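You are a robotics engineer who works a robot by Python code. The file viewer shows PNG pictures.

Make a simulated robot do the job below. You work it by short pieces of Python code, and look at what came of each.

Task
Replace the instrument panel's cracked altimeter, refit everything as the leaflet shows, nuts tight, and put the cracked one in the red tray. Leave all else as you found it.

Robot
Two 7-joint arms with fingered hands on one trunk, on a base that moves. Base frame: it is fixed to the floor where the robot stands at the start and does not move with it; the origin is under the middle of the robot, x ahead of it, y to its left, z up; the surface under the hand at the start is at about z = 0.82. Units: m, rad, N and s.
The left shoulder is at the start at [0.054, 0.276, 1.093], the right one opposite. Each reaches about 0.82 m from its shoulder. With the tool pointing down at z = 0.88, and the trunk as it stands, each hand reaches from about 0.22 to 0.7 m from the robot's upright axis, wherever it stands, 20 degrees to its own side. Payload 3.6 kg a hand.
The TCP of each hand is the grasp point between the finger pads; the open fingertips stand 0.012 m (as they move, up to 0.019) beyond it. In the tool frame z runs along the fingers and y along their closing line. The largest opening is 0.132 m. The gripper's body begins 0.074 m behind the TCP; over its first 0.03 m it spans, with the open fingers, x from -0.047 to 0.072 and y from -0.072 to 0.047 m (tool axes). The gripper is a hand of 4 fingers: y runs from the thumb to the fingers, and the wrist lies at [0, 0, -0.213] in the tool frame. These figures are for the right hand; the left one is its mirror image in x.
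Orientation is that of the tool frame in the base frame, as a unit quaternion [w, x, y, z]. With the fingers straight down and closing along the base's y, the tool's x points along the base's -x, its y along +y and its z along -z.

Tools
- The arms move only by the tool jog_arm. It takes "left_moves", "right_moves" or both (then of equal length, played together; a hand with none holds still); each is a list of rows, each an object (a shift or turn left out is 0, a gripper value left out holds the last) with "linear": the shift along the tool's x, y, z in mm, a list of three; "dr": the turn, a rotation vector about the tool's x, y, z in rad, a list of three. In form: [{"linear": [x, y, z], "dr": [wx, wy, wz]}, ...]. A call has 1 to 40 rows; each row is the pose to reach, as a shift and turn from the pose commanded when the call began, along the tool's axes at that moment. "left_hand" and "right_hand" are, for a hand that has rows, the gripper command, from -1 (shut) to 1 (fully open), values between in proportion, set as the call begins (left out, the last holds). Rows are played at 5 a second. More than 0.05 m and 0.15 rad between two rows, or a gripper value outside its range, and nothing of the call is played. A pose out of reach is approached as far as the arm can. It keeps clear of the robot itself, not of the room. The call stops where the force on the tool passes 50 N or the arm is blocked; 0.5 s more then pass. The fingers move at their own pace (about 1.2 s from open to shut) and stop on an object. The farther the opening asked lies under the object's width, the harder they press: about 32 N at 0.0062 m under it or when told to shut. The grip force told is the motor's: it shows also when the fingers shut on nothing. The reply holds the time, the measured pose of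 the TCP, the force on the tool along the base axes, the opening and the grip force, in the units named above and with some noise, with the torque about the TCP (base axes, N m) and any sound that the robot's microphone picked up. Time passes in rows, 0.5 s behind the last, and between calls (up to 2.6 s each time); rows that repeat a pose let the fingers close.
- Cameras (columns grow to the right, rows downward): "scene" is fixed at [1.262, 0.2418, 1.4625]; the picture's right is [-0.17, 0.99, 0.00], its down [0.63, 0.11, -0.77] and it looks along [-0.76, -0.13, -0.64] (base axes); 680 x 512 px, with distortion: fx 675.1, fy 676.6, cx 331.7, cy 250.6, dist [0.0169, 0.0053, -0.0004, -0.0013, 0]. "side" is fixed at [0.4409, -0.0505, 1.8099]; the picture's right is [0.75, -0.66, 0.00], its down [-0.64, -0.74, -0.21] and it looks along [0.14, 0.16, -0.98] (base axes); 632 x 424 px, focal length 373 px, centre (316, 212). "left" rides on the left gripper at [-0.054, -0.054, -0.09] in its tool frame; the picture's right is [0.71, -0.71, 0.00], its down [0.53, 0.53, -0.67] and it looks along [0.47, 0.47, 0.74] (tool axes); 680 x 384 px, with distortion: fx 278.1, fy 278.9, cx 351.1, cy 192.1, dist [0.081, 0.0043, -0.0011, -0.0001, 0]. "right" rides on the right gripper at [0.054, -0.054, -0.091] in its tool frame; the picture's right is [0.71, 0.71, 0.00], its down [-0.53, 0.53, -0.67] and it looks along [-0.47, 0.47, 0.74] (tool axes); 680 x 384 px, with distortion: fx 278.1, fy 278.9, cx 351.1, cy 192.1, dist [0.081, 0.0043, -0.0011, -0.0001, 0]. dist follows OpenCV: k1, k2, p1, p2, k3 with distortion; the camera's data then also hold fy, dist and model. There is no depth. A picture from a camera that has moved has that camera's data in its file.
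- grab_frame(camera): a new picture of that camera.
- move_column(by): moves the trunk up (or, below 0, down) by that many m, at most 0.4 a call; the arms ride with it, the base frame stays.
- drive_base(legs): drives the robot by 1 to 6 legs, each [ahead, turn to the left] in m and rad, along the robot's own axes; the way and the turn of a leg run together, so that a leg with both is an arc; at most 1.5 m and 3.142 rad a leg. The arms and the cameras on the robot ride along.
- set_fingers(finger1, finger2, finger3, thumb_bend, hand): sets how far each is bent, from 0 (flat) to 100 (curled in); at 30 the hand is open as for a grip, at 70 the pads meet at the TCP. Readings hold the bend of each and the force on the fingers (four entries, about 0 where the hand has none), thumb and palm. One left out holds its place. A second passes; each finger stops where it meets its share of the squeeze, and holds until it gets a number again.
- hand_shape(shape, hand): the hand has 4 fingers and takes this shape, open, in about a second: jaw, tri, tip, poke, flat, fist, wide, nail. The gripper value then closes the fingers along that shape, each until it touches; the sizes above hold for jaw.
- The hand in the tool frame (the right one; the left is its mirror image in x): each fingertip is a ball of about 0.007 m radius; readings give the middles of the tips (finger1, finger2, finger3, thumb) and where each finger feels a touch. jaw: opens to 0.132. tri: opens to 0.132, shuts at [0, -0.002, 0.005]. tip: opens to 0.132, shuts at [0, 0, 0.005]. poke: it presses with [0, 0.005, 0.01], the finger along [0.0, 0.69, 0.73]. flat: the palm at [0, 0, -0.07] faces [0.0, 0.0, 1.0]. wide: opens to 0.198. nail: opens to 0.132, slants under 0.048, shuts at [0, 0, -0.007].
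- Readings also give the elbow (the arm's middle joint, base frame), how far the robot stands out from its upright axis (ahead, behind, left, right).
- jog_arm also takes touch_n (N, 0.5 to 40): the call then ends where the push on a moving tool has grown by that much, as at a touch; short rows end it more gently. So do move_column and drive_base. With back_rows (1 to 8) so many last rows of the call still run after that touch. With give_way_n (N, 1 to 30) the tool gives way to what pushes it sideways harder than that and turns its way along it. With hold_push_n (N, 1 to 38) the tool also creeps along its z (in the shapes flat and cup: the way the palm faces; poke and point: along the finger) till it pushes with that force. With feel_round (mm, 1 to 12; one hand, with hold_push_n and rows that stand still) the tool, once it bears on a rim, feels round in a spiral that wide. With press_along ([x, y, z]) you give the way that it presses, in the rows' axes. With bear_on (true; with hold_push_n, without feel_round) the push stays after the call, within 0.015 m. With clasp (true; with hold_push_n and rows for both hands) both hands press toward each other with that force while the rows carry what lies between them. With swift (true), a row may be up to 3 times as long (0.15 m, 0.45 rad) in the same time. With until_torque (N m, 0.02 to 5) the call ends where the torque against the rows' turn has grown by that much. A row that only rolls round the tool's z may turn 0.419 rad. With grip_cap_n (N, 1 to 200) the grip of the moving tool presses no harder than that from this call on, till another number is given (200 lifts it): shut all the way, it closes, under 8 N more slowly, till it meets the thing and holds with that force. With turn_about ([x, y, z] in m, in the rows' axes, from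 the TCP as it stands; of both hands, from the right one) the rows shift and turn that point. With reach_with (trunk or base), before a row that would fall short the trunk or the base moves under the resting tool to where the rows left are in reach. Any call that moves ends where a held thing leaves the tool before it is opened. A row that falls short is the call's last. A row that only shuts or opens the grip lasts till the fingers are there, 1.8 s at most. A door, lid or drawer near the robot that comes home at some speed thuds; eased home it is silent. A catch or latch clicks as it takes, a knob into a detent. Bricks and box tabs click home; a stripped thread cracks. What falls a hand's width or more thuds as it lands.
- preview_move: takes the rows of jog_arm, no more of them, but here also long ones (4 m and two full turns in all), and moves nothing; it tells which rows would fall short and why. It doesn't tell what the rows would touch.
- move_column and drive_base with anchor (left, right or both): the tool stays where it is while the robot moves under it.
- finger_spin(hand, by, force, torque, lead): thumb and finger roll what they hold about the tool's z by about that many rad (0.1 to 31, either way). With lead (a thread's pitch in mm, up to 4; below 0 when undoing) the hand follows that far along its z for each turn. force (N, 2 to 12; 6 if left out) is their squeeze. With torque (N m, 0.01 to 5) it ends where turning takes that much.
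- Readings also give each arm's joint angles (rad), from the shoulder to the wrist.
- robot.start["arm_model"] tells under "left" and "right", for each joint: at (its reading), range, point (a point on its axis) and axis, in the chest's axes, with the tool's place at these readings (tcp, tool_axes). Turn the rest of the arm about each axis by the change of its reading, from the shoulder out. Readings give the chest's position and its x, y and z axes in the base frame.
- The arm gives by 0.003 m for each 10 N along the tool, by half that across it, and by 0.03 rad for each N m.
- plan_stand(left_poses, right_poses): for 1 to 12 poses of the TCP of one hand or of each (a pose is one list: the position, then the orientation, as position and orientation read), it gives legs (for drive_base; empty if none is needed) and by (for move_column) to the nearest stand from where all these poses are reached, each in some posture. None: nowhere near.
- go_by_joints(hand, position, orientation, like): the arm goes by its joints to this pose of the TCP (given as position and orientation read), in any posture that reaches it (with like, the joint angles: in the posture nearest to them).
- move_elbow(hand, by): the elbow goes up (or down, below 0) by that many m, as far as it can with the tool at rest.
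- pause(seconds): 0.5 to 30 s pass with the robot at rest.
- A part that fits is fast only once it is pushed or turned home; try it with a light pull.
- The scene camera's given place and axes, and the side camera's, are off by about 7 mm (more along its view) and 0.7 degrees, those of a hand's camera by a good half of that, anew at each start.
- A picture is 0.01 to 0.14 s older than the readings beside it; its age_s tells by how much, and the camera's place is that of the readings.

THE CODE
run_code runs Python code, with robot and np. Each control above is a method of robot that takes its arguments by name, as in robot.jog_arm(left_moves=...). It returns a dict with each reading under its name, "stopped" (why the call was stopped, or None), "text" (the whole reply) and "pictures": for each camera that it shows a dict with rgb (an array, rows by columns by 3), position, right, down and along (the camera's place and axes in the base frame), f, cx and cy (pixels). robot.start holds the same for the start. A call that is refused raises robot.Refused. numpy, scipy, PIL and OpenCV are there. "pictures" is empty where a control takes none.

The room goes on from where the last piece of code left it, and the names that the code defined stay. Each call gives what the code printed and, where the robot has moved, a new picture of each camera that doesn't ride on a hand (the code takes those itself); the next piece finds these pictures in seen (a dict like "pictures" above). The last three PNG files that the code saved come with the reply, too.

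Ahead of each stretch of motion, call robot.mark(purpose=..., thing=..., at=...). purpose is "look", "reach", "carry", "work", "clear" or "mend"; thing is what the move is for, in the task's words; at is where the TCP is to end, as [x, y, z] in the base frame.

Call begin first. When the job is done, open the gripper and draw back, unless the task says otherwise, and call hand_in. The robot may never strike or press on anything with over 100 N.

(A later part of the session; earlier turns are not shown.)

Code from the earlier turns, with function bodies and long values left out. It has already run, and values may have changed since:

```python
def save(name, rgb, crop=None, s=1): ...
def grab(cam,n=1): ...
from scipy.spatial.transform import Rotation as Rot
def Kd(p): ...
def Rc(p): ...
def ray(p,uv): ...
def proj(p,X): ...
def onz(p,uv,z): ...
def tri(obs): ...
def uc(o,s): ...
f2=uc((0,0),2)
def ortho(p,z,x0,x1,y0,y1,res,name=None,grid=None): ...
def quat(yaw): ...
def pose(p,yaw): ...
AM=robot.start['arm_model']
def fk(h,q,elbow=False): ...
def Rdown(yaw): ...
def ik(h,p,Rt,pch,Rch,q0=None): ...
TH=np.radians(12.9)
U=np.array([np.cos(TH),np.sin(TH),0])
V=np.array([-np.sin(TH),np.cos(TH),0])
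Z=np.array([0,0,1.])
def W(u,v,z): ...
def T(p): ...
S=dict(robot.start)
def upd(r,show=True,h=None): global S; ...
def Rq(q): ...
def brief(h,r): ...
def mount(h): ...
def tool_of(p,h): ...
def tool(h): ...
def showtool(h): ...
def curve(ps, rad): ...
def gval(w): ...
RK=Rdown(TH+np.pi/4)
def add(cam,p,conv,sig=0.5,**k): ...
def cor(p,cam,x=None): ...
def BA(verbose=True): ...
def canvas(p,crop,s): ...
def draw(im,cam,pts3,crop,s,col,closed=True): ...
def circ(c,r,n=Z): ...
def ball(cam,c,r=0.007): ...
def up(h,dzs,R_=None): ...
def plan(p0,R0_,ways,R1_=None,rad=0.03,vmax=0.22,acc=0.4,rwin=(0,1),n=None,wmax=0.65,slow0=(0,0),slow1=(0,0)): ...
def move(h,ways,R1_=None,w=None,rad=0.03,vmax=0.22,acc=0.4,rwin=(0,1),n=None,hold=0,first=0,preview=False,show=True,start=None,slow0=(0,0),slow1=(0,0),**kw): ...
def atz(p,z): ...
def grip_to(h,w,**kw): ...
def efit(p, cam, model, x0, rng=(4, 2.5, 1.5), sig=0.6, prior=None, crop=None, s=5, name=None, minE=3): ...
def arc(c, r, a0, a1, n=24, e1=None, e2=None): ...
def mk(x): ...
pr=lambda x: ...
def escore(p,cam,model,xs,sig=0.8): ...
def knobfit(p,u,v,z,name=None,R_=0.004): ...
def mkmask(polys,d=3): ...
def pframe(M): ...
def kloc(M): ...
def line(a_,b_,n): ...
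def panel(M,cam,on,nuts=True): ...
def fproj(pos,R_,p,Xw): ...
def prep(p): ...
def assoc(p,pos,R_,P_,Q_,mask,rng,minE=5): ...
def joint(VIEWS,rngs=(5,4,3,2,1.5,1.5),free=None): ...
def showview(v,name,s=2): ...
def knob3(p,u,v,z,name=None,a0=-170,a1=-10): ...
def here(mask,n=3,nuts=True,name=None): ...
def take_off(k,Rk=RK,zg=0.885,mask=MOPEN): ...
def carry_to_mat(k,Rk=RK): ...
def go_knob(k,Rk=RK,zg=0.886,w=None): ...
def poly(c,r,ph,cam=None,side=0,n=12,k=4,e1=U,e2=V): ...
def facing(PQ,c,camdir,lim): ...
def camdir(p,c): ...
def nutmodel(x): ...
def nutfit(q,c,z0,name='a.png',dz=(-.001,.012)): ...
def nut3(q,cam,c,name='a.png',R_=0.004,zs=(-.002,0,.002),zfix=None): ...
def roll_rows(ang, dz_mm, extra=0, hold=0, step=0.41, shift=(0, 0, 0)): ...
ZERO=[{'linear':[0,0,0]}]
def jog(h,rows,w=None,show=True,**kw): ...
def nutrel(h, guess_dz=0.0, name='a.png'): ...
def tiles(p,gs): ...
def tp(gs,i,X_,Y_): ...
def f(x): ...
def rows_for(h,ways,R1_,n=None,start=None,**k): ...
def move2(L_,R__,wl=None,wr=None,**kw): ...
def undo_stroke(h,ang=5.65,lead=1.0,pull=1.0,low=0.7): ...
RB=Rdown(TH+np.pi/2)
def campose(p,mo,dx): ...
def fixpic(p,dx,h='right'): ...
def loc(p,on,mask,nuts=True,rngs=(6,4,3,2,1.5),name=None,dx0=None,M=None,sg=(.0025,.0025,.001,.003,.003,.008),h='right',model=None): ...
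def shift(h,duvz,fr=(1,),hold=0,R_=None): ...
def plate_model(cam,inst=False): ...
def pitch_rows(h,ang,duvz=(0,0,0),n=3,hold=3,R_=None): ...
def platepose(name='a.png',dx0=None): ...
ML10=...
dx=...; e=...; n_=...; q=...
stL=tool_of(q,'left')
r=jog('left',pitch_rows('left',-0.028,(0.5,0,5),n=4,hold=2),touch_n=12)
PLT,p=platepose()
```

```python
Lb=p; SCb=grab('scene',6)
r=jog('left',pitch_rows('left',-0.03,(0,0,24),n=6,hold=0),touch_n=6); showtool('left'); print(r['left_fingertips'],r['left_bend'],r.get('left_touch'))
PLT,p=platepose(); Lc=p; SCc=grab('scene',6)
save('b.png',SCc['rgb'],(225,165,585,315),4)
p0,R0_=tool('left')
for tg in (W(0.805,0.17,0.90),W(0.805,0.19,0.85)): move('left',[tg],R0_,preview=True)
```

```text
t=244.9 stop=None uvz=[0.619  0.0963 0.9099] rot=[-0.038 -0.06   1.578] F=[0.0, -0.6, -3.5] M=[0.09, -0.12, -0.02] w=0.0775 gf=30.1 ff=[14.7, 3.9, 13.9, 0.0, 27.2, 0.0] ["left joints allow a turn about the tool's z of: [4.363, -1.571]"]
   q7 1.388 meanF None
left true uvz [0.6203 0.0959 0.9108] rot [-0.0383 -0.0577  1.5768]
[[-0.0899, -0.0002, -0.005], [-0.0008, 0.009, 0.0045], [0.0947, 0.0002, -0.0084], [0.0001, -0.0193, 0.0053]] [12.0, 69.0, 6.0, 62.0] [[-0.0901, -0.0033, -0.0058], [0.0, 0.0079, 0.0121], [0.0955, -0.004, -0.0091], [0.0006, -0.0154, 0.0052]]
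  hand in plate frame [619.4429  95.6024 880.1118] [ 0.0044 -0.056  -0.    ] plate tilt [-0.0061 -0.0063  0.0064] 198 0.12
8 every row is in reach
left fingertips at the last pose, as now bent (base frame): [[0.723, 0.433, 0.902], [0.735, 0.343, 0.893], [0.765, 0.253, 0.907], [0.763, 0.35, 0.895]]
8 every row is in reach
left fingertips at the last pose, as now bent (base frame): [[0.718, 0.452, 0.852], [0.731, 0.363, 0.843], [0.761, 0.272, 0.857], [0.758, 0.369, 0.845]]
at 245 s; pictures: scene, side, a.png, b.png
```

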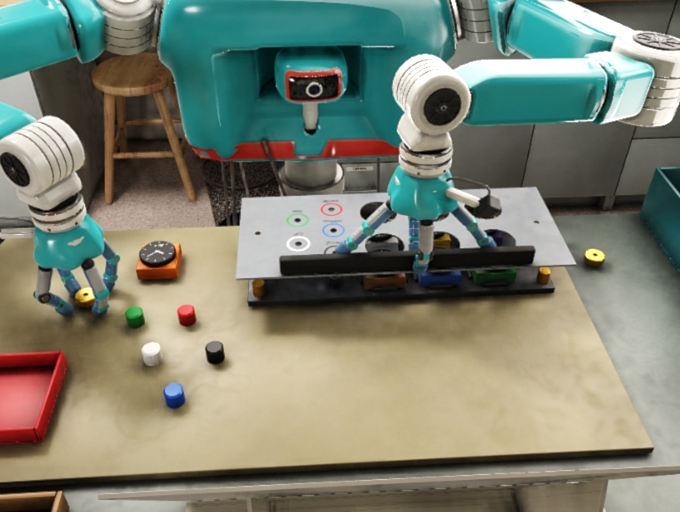

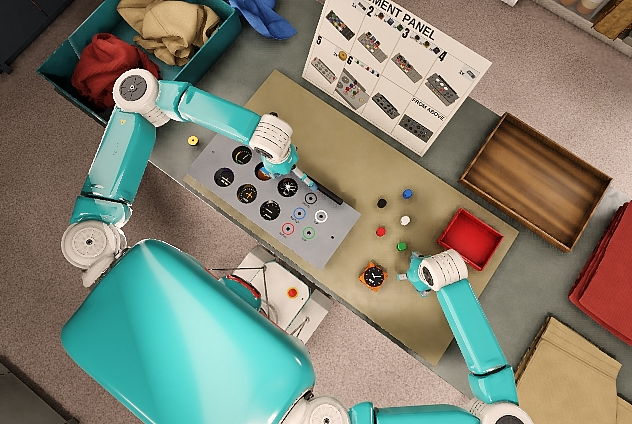

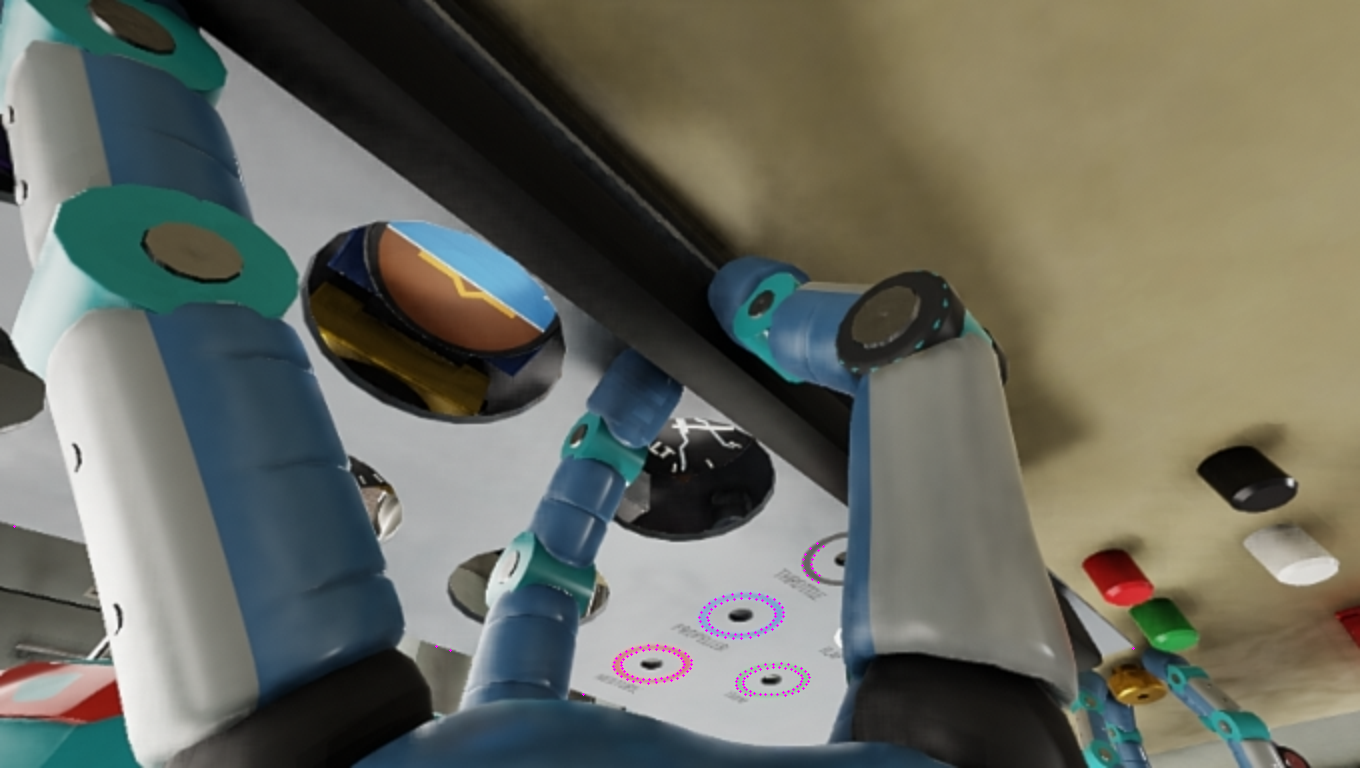

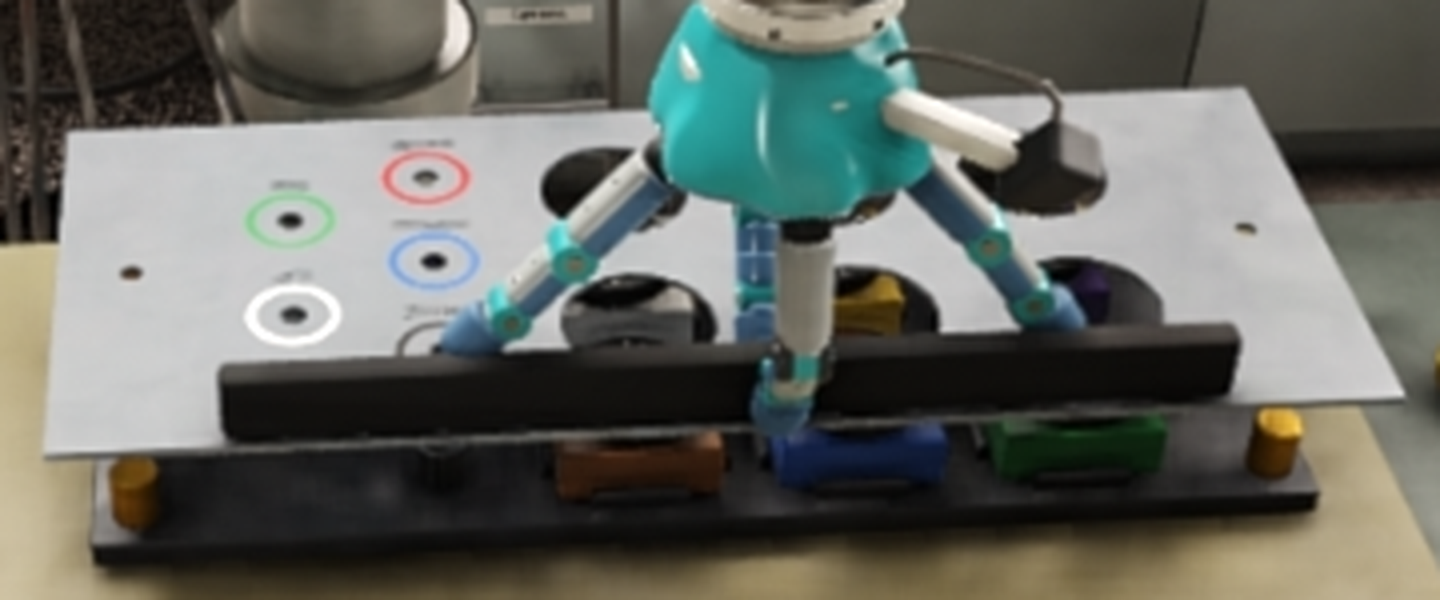

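```python
PL_ABOVE=tool('left'); PL_ABOVE_S=dict(S)
p0,RPL=PL_ABOVE; d_=W(0.187,0.08,0)
r=move('left',[p0+d_+Z*0.002,atz(p0+d_,0.856)],RPL,rad=0.014,vmax=0.13,acc=0.18,slow1=(0.05,0.06)); print(r['left_fingertips'],r.get('left_touch'))
PLT,p=platepose()
r=jog('left',shift('left',(0,0,-14),fr=np.arange(1,8)/7),touch_n=2.5); showtool('left')
PLT,p=platepose(); print(r['left_fingertips'],r.get('left_touch'))
SCd=grab('scene',8); SDd=grab('side',8); save('b.png',SCd['rgb'],(225,185,585,325),4); save('c.png',SDd['rgb'],(180,125,400,300),6)
```

```text
t=248.4 stop=None uvz=[0.8035 0.1774 0.8542] rot=[-0.038 -0.058  1.575] F=[-0.7, 1.2, -2.8] M=[0.09, -0.12, -0.03] w=0.0772 gf=29.7 ff=[14.6, 4.1, 13.8, 0.1, 27.0, 0.1] ["left joints allow a turn about the tool's z of: [3.491, -2.443]"]
left true uvz [0.8057 0.176  0.856 ] rot [-0.0367 -0.056   1.5778]
[[-0.0899, -0.0002, -0.005], [-0.0008, 0.009, 0.0045], [0.0947, 0.0002, -0.0084], [0.0001, -0.0193, 0.0053]] [[-0.0899, -0.004, -0.005], [0.0003, 0.0081, 0.0116], [0.0953, -0.0042, -0.0098], [0.0003, -0.0142, 0.0036]]
  hand in plate frame [619.5387  95.8779 880.3733] [ 0.0052 -0.0544 -0.0001] plate tilt [-0.0067 -0.0058  0.0075] 198 0.11
t=250.0 stop=stopped in row 6 (left hand): the force on the tool changed by as much as was asked; the commanded pose now lies on the row's line, as far along as the tool got uvz=[0.8057 0.1748 0.8476] rot=[-0.041 -0.056  1.575] F=[-0.7, -0.5, -3.3] M=[-0.02, -0.14, 0.0] w=0.0777 gf=29.3 ff=[12.6, 6.6, 12.4, 0.0, 27.2, 0.1] ["left joints allow a turn about the tool's z of: [3.491, -2.443]", "stopped in row 6 (left hand): the force on the tool changed by as much as was asked; the commanded pose now lies on the row's line, as far along as the tool got"]
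   q7 0.628 meanF None
left true uvz [0.8058 0.1755 0.8501] rot [-0.039  -0.0547  1.576 ]
  hand in plate frame [619.4608  95.6711 879.9416] [-0.0018 -0.0608  0.0004] plate tilt [-0.002   0.0005  0.0053] 199 0.11
[[-0.0902, -0.0001, -0.006], [0.0, 0.0053, 0.0048], [0.0947, 0.0002, -0.0084], [0.0003, -0.0182, 0.0041]] [[-0.0912, -0.0046, -0.0061], [-0.0006, 0.0051, 0.0127], [0.0954, -0.0045, -0.0079], [0.0003, -0.0147, 0.0051]]
at 250 s; pictures: scene, side, a.png, b.png, c.png
```

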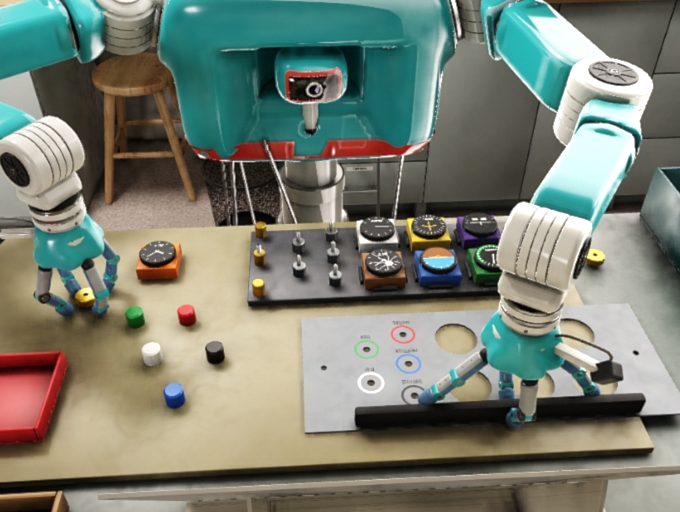

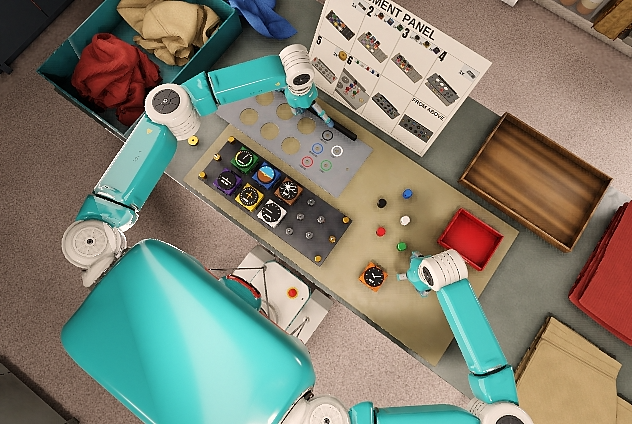

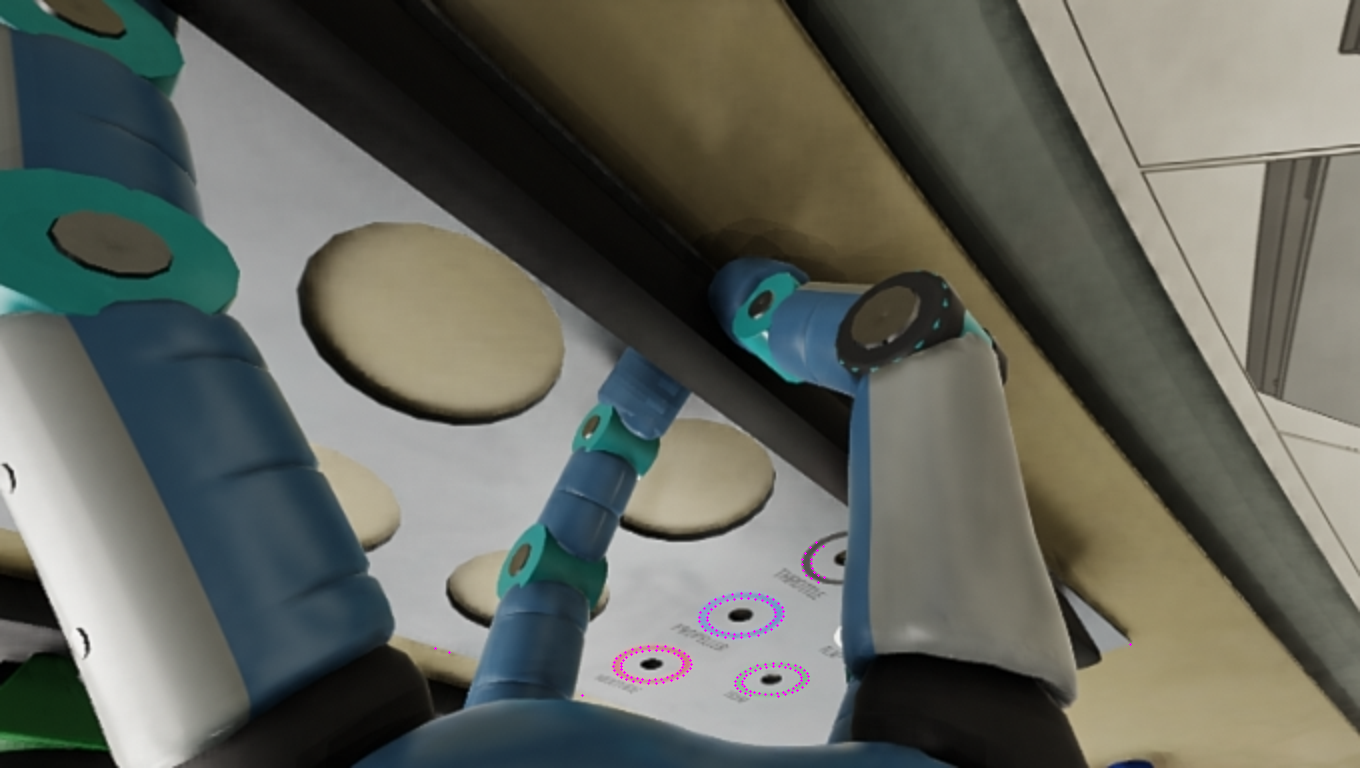

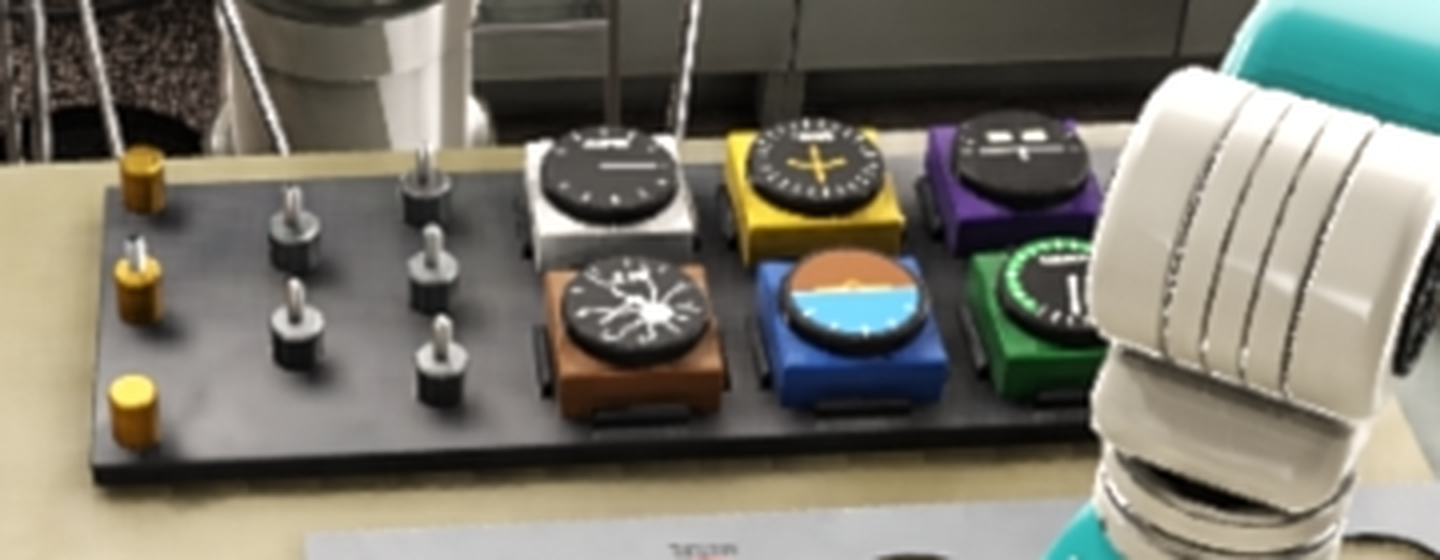

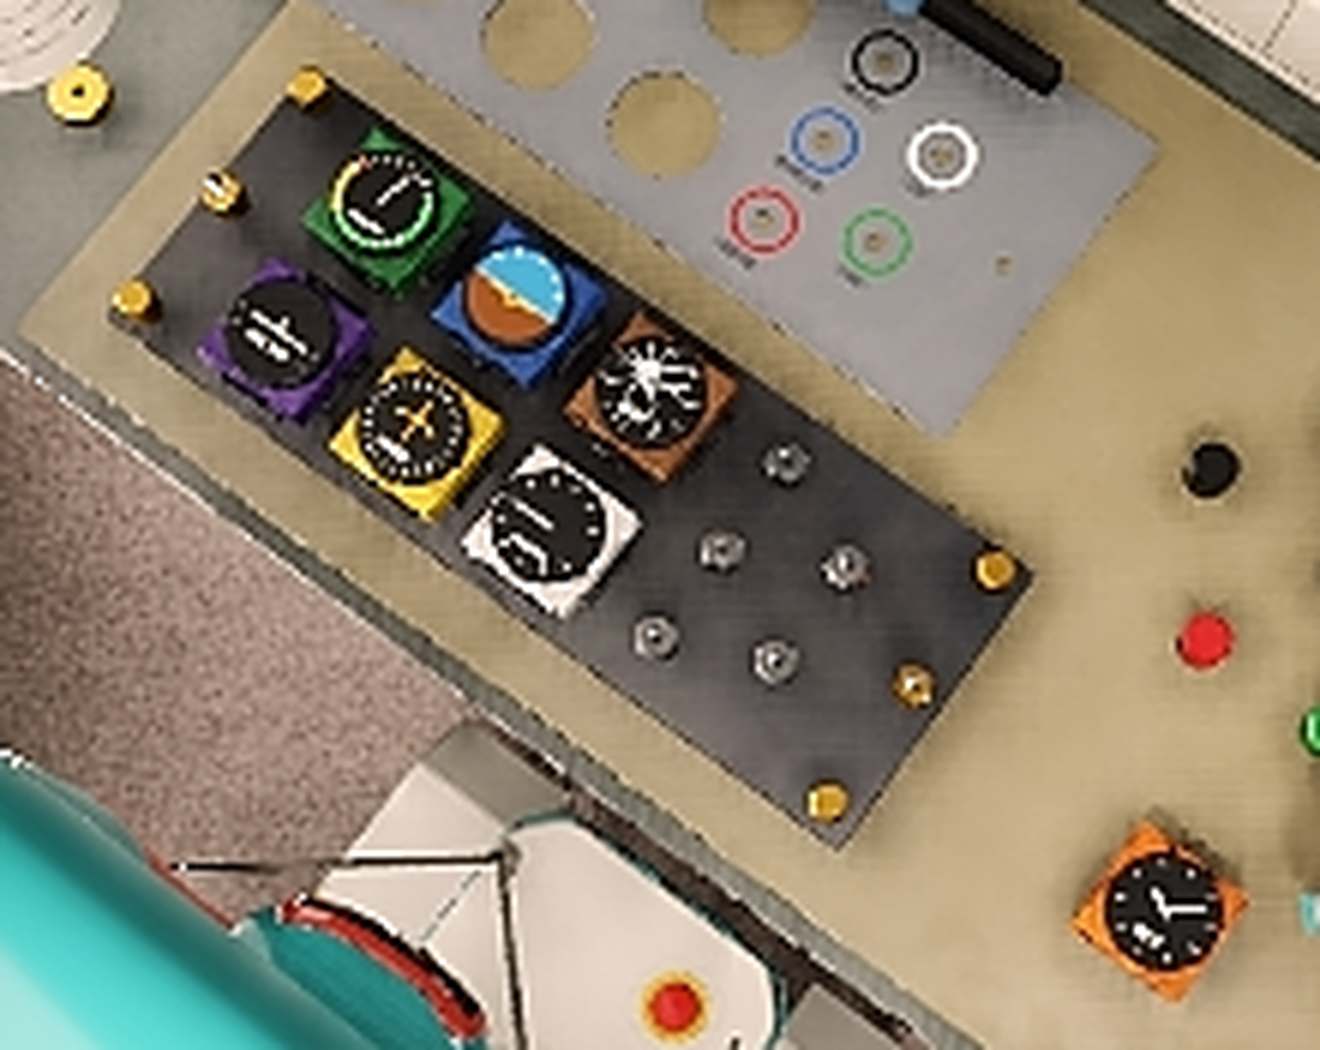

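```python
p0,R0_=tool('right'); gA=W(0.5845,0.060,0.912)
robot.mark(purpose='reach',thing='cracked altimeter',at=list(atz(gA,0.876)))
rows=plan(p0,R0_,[atz(p0,0.93),atz(gA,0.93),gA],RK,rad=[0.04,0.018],slow0=(0.012,0.08),slow1=(0.012,0.06))
lrows=shift('left',(0,0,-1.2),fr=[min(1,(k+1)/3) for k in range(len(rows))])
r=upd(robot.jog_arm(right_moves=rows,left_moves=lrows,right_hand=gval(0.062)),h='right'); brief('left',r); showtool('right'); print(r['right_fingertips'])
RA=grab('right',4); save('a.png',RA['rgb'],s=2); save('b.png',RA['rgb'],(250,60,450,240),6)
```

```text
t=253.4 stop=None uvz=[0.5847 0.063  0.9117] rot=[-0.004 -0.     0.784] F=[0.4, 0.2, 0.4] M=[-0.01, 0.04, 0.03] w=0.0621 gf=0.0 ff=[0.0, 0.1, 0.0, 0.1, 0.0, 0.0] ["left joints allow a turn about the tool's z of: [3.491, -2.443]", "right joints allow a turn about the tool's z of: [3.84, -2.094]"]
t=253.4 stop=None uvz=[0.8059 0.1749 0.8475] rot=[-0.034 -0.055  1.578] F=[0.0, 0.7, 0.2] M=[0.06, -0.11, -0.01] w=0.0768 gf=32.2 ff=[13.1, 10.5, 12.7, 0.0, 27.7, 0.0] ["left joints allow a turn about the tool's z of: [3.491, -2.443]", "right joints allow a turn about the tool's z of: [3.84, -2.094]"]
right true uvz [0.5856 0.0638 0.9115] rot [-0.0018 -0.0006  0.7828]
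[[0.0369, 0.0001, 0.0055], [-0.0003, 0.0385, 0.0062], [-0.038, 0.0, 0.0046], [-0.0001, -0.0387, 0.0049]]
at 253 s; pictures: scene, side, a.png, b.png
```

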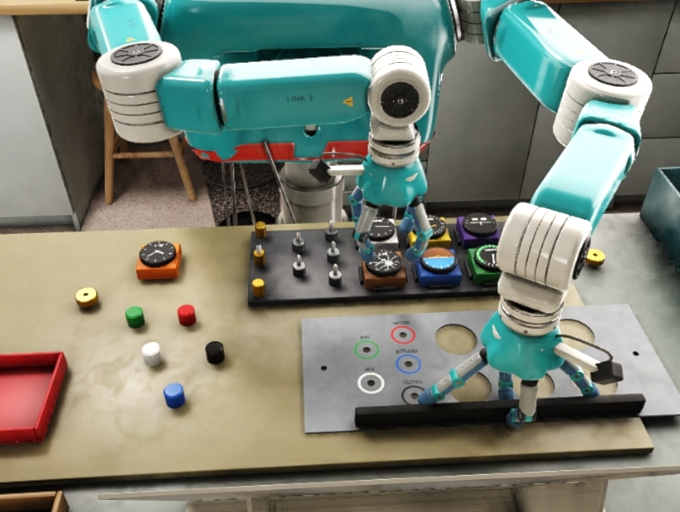

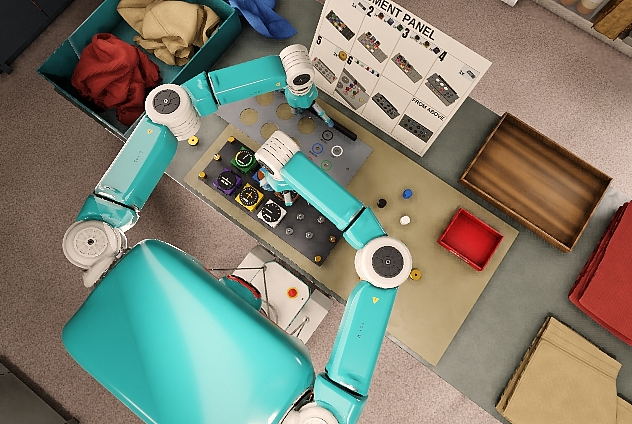

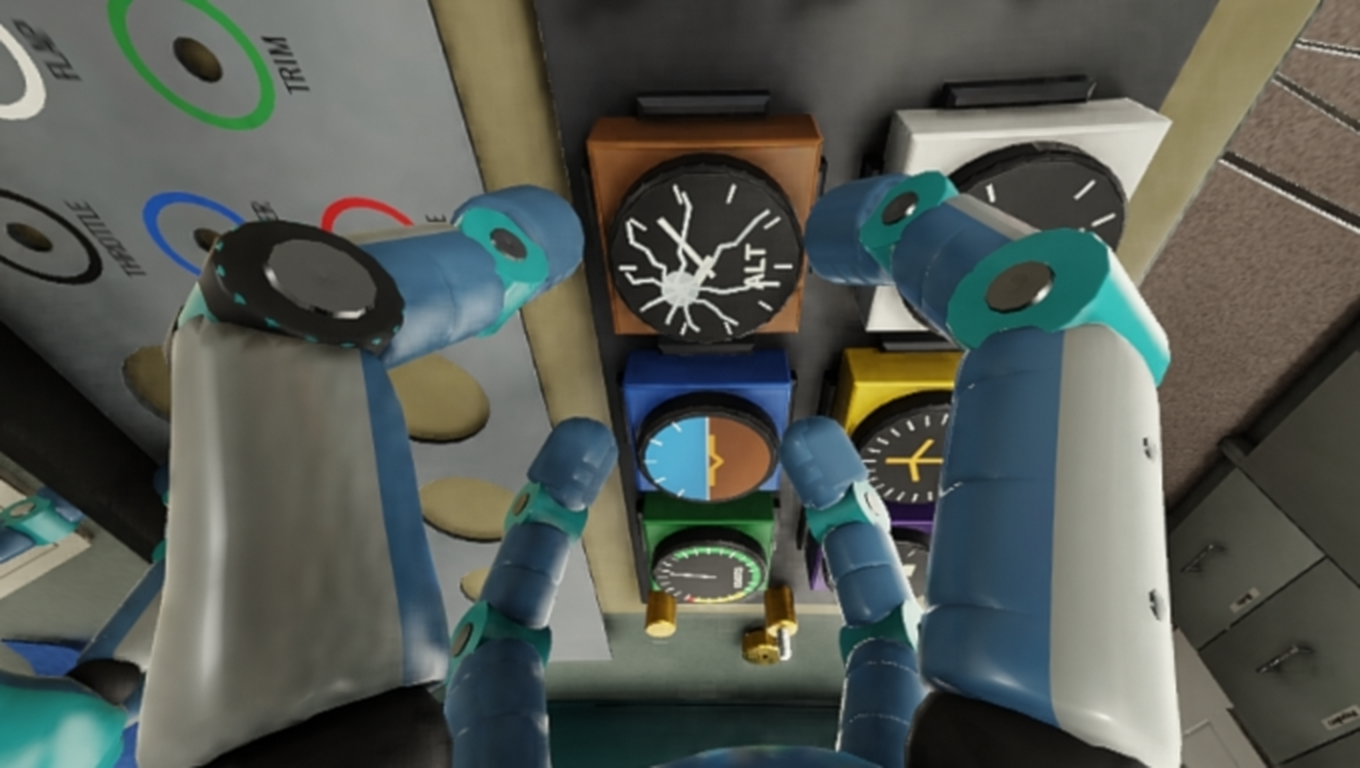

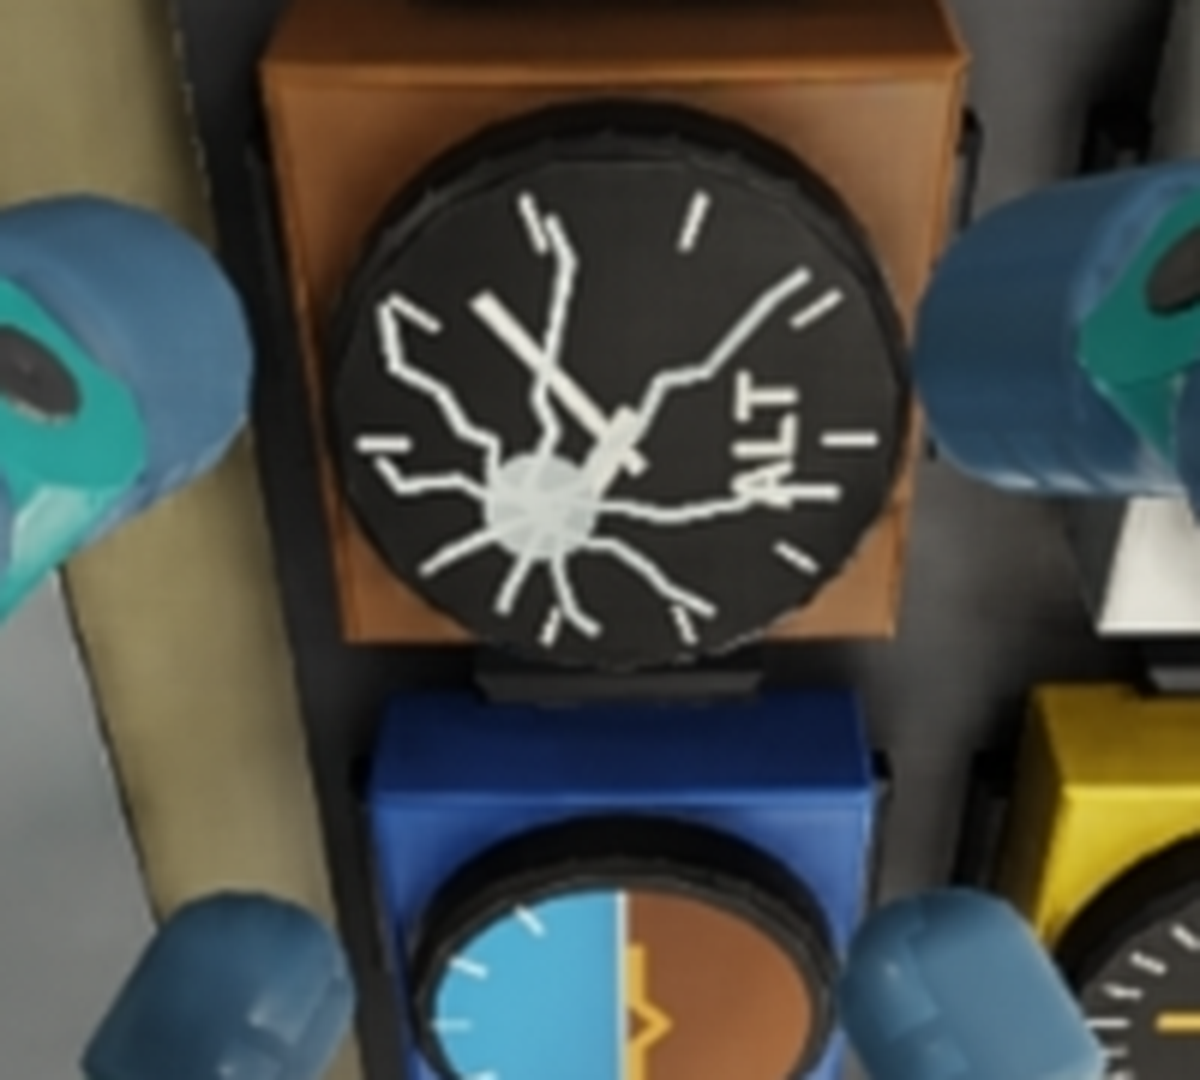

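```python
cA=cor(RA,'right'); g6=uc((250,60),6)
c_=onz(cA,g6(618,440),0.8732); print('centre',T(c_))
for z in (0.862,0.864,0.866):
    pts_=[T(onz(cA,g6(*uv),z))[:2]*1000 for uv in [(263,66),(968,55),(893,637),(347,642)]]; print(z,np.round(pts_,1).tolist(),np.mean(pts_,0))
def sq(c,hw,yaw,sides,n=10,t0=.06,t1=.94):
    e1=U*np.cos(yaw)+V*np.sin(yaw); e2=np.cross(Z,e1); cs=[c+hw*(a_*e1+b_*e2) for a_,b_ in[(1,-1),(1,1),(-1,1),(-1,-1)]]
    # sides: 0=+u,1=+v,2=-u,3=-v
    return [line(cs[i]+(cs[(i+1)%4]-cs[i])*t0,cs[i]+(cs[(i+1)%4]-cs[i])*t1,n) for i in sides]
def altm(x):
    c=W(*x[:3]); hw,dh,rb=x[4:7]
    return sq(c-Z*dh,hw,x[3],[0,3],12)+sq(c-Z*dh,hw,x[3],[1],4,.03,.2)+sq(c-Z*dh,hw,x[3],[1],4,.8,.97)+sq(c-Z*dh,hw,x[3],[2],5,.7,.97)+sq(c-Z*dh,hw,x[3],[2],4,.03,.25)+[arc(c-Z*dh,rb,-170,-10,20),arc(c,rb-.0005,25,60,6),arc(c,rb-.0005,120,155,6)]
x,e=efit(RA,'right',altm,list(T(c_))+[0.005,.027,.009,.024],rng=(4,2.5,1.5),prior=lambda x:[(x[2]-.8732)*1e5],name='a.png',crop=(270,35,440,195),s=6); print(x*1000,e)
for nm,uv in [('wall top near',(700,97)),('wall top far',(700,108)),('body foot',(615,117)),('wall ends',(640,97)),('wall ends',(770,92))]:
    print(nm,[T(onz(cA,f2(*uv),z))[:2].round(4) for z in (0.843,0.848)])
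```

```text
centre [0.5842 0.0613 0.8732]
0.862 [[611.8, 35.2], [556.9, 34.8], [556.6, 90.1], [611.8, 90.4]] [584.265   62.6232]
0.864 [[611.4, 34.5], [557.3, 34.1], [557.0, 88.6], [611.4, 88.9]] [584.2567  61.5607]
0.866 [[611.0, 33.9], [557.6, 33.5], [557.4, 87.2], [611.0, 87.5]] [584.2485  60.4981]
[584.3506  61.1366 873.2      3.3539  27.077    8.153   24.6457] 0.13920161546047388
wall top near [array([0.5856, 0.0309]), array([0.5855, 0.0295])]
wall top far [array([0.5856, 0.0333]), array([0.5855, 0.0319])]
body foot [array([0.6077, 0.0354]), array([0.6069, 0.0339])]
wall ends [array([0.6008, 0.0308]), array([0.6002, 0.0295])]
wall ends [array([0.5679, 0.0299]), array([0.5684, 0.0287])]
at 253 s; pictures: a.png
```

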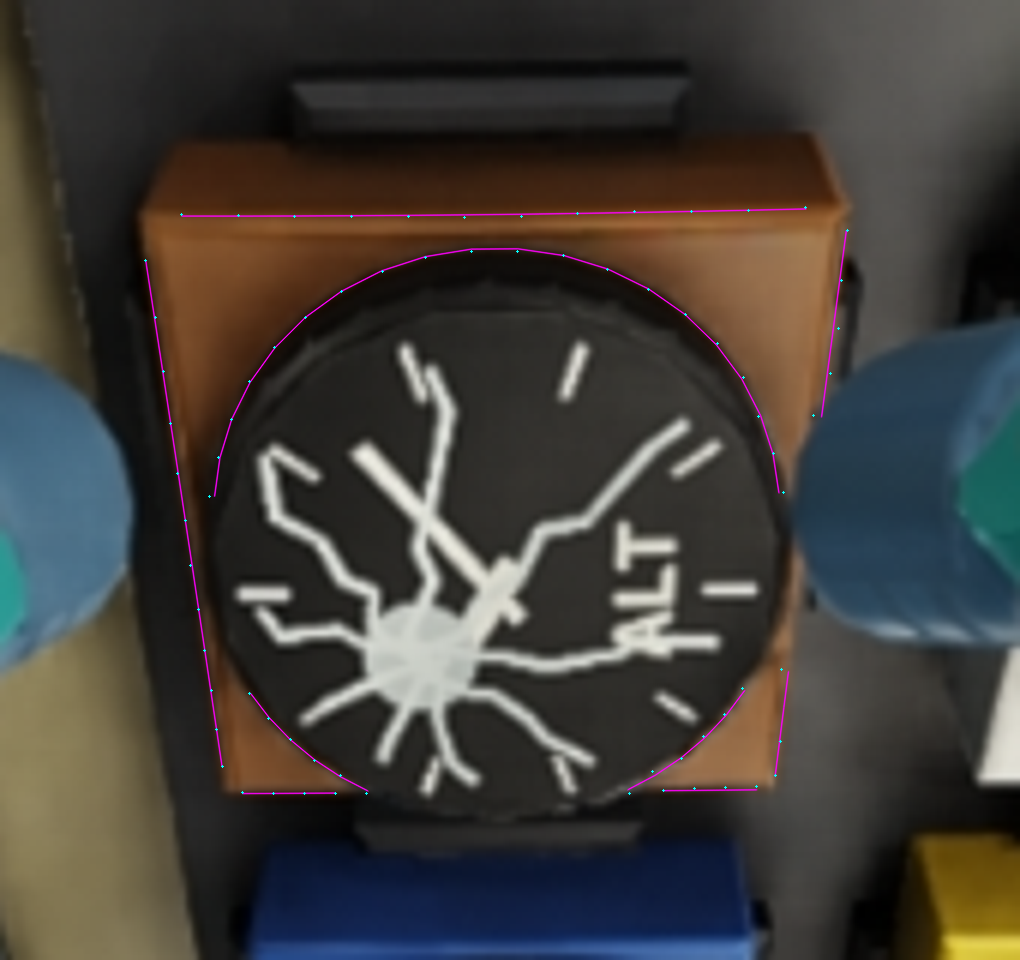

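```python
pt,Rt=tool_of(RA,'right')
def inplane(p,h,uv,ax,val):
    pt,Rt=tool_of(p,h); o,v=ray(cor(p,h),uv); o=Rt.T@(o-pt); v=Rt.T@v; return (o+v*(val-o[ax])/v[ax])*1000
print('th dip',inplane(RA,'right',f2(507,243),0,.007),'pip',inplane(RA,'right',f2(322,277),0,.0085))
print('f1 dip',inplane(RA,'right',f2(899,208),1,-.007),'pip',inplane(RA,'right',f2(1019,287),1,-.0075))
print('f3 dip',inplane(RA,'right',f2(520,502),1,-.007),'f2 dip',inplane(RA,'right',f2(872,503),0,.007))
SCe=grab('scene',6); save('a.png',SCe['rgb'],(340,190,450,280),11)
print(AM.keys())
```

```text
th dip [  7.     -44.3984 -14.8475] pip [  8.5    -56.7102 -40.7876]
f1 dip [ 48.2298  -7.     -10.1673] pip [ 53.8449  -7.5    -38.3445]
f3 dip [-51.3756  -7.      -8.906 ] f2 dip [  7.      46.9856 -11.6041]
dict_keys(['left', 'right'])
at 253 s; pictures: a.png
```

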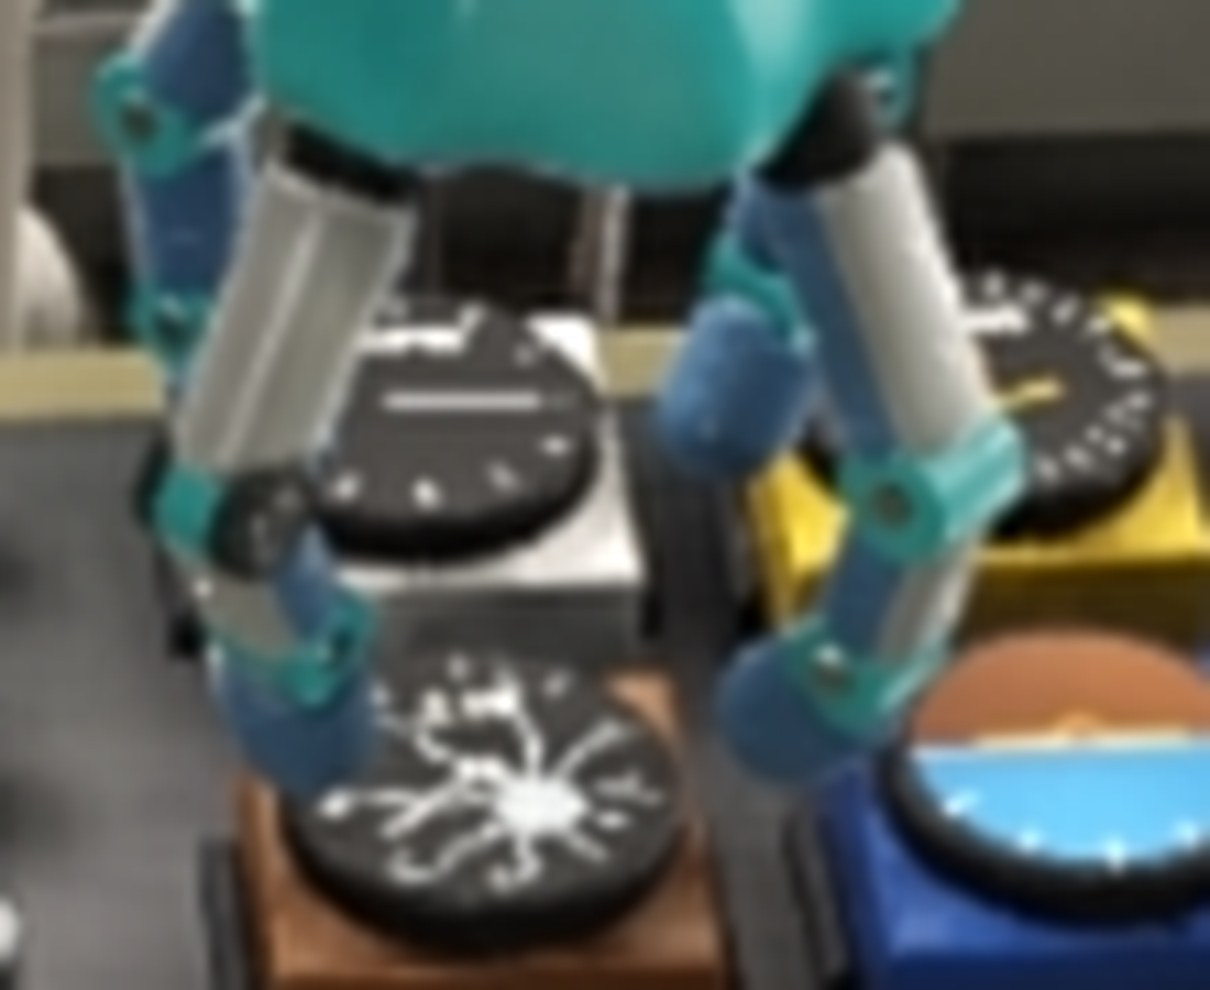

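```python
ALT=x.copy(); RAK=Rdown(TH+np.pi/4+ALT[3])
g=W(ALT[0],ALT[1],0.8665); st=tool_of(RA,'right')
r=move('right',[atz(g,0.905),g],RAK,w=0.084,start=st,rad=0.004,vmax=0.05,acc=0.15,touch_n=3); print(r['right_fingertips'])
RB_=grab('right',4); save('a.png',RB_['rgb'],s=2)
def altm2(x):
    c=W(*x[:3]); hw,dh,rb=.0271,.00815,.0246
    return sq(c-Z*dh,hw,x[3],[0,1,2,3],10,.22,.78)[0:1]+sq(c-Z*dh,hw,x[3],[2,3],10,.22,.78)+[arc(c-Z*dh,rb,-165,-15,24),arc(c,rb-.0005,20,160,24)]
x,e=efit(RB_,'right',altm2,ALT[:4],rng=(5,3,2,1.5),name='b.png',crop=(250,110,450,290),s=5); print(x*1000,e)
```

```text
t=255.8 stop=None uvz=[0.5821 0.0574 0.8643] rot=[-0.004 -0.     0.793] F=[-0.4, 0.2, 0.5] M=[-0.04, -0.02, -0.03] w=0.0834 gf=0.0 ff=[0.0, 0.0, 0.0, 0.0, 0.0, 0.0] ["right joints allow a turn about the tool's z of: [3.84, -2.094]"]
right true uvz [0.5816 0.0572 0.8639] rot [-0.0019 -0.0008  0.7926]
[[0.0481, -0.0003, 0.0054], [0.0004, 0.0475, 0.0061], [-0.0488, 0.0004, 0.0054], [0.0003, -0.0479, 0.0046]]
[583.2059  59.7592 872.3761   5.8464] 0.1878602121695783
at 256 s; pictures: scene, side, a.png, b.png
```

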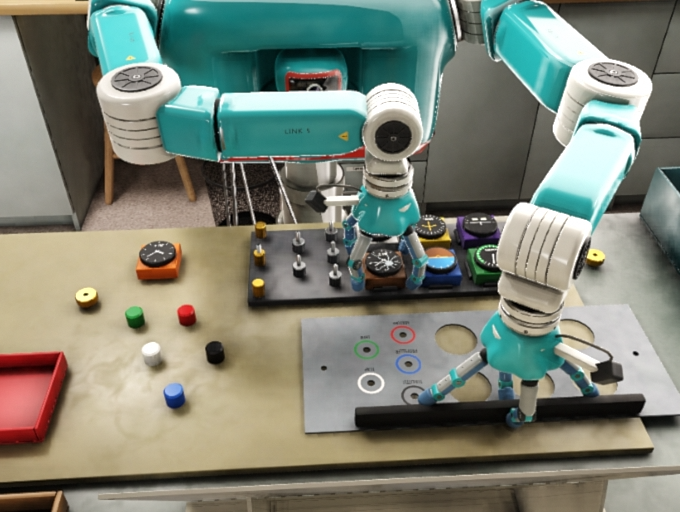

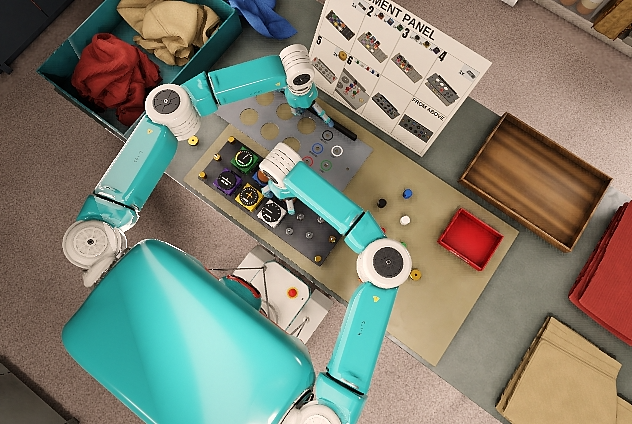

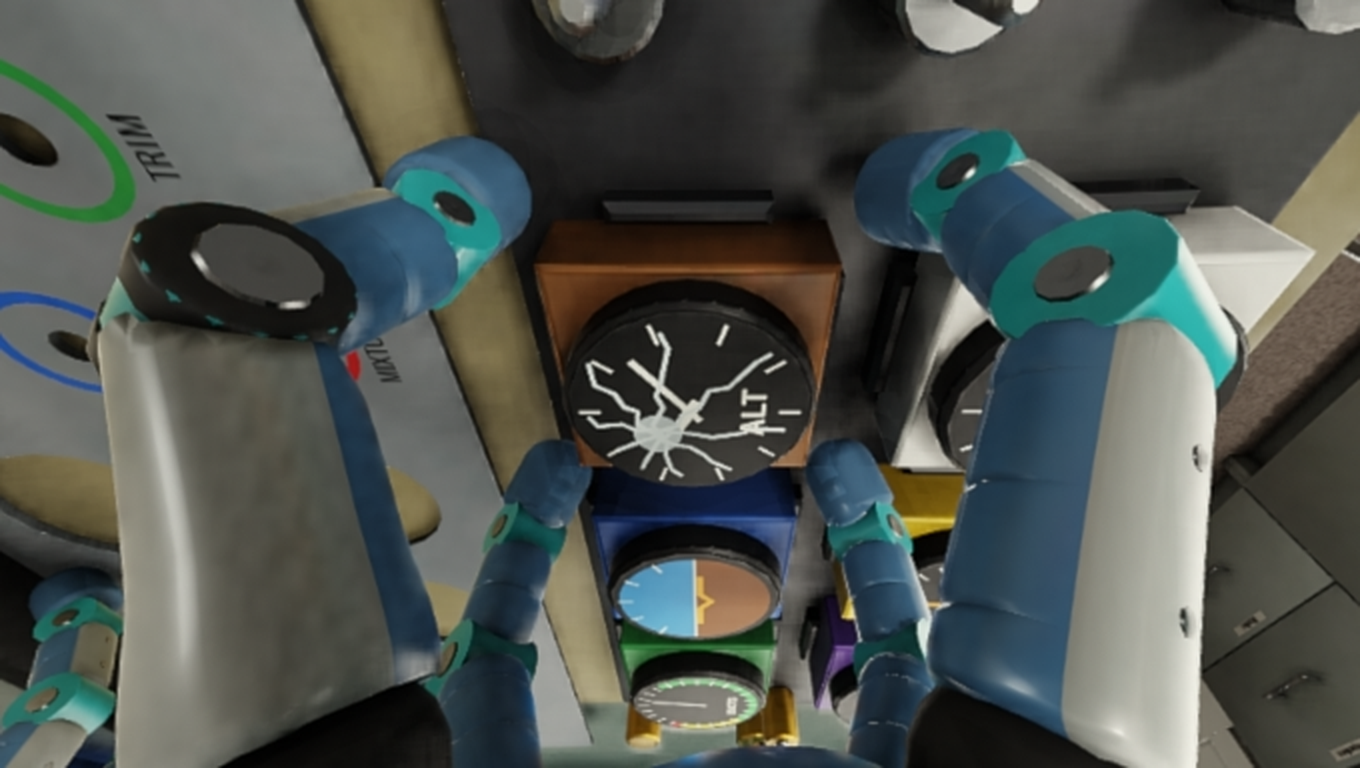

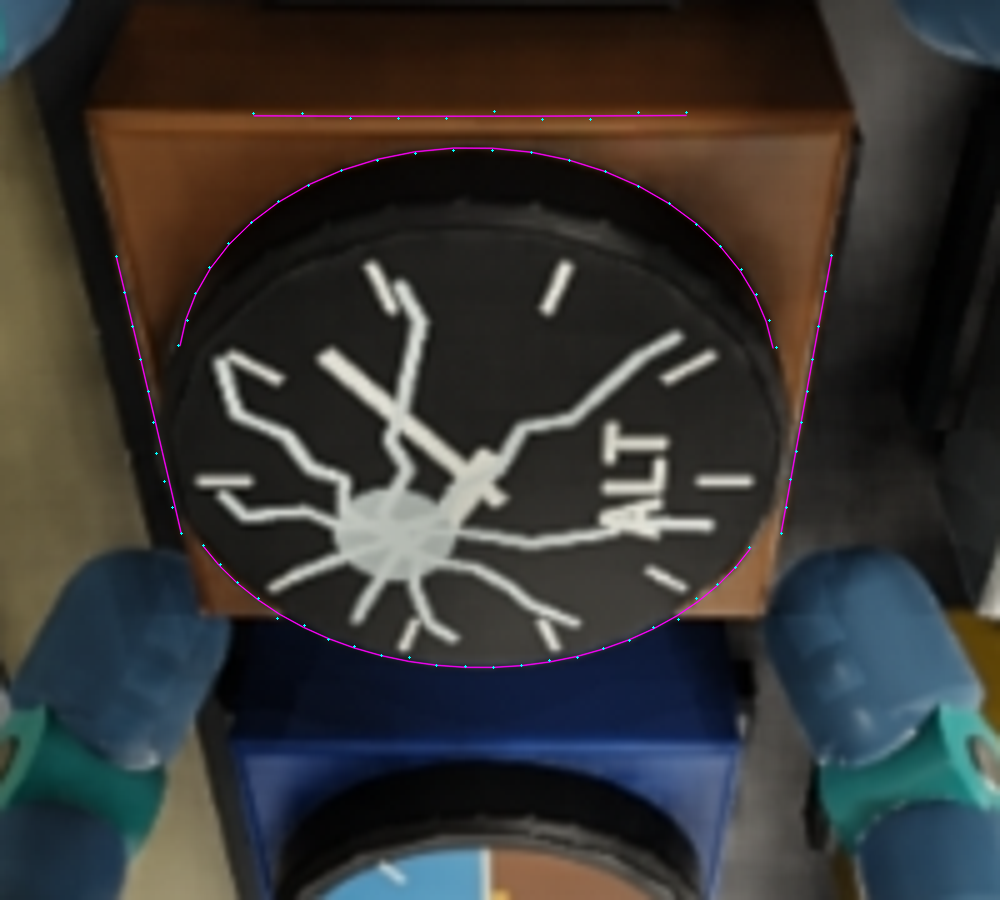

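```python
def altrel(name='b.png',guess=(0,0,.0085),n=3):
    p=grab('right',n); pt,Rt=tool_of(p,'right'); yaw=Rot.from_matrix(Rt@RK.T).as_rotvec()[2]; t_=T(pt)+np.array(guess)
    xs=[(t_[0]+i,t_[1]+j,t_[2],yaw) for i in np.arange(-.004,.0041,.0008) for j in np.arange(-.004,.0041,.0008)]
    x0=xs[int(np.argmax(escore(p,'right',altm2,xs,sig=1.2)))]
    x,e=efit(p,'right',altm2,x0,rng=(4,3,2,1.5),name=name,crop=(250,110,450,290),s=5); d=(x[:3]-T(pt))*1000
    print('  alt',x*1000,'rel',d,'dyaw',round(x[3]-yaw,4),round(e,2)); return d,x[3]-yaw,p
r=jog('right',shift('right',(1.3,2.0,0.3),fr=(.6,1)),show=False); d,dy,p=altrel()
if np.hypot(*d[:2])<1.3:
    r=jog('right',ZERO*3,w=0,grip_cap_n=25); print(r['right_fingertips'],r.get('right_touch')); d,dy,RAG=altrel()
    save('a.png',RAG['rgb'],s=2)
```

```text
alt [583.3681  60.6463 872.7182   4.9136] rel [0.3014 0.2027 8.4876] dyaw -0.0026 0.23
t=258.4 stop=None uvz=[0.5854 0.0597 0.8649] rot=[-0.005 -0.007  0.79 ] F=[5.9, 1.5, -0.7] M=[0.01, -0.08, 0.05] w=0.0671 gf=24.9 ff=[22.8, 22.7, 16.8, 0.0, 17.4, 0.0] ["right joints allow a turn about the tool's z of: [3.84, -2.094]"]
   q7 -0.859 meanF [2.46, 1.08, -0.08]
[[0.0431, -0.0004, 0.0057], [-0.0006, 0.0429, 0.0047], [-0.0376, -0.0003, 0.0036], [-0.0006, -0.0388, 0.004]] [[0.0406, 0.0021, 0.0054], [0.002, 0.0405, 0.0049], [-0.0346, 0.0015, 0.0033], [0.0033, -0.0349, 0.0043]]
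  alt [583.4138  60.6561 872.6951  -1.9422] rel [-3.0715  0.5579  8.9752] dyaw -0.0079 0.16
at 258 s; pictures: scene, side, b.png, a.png
```

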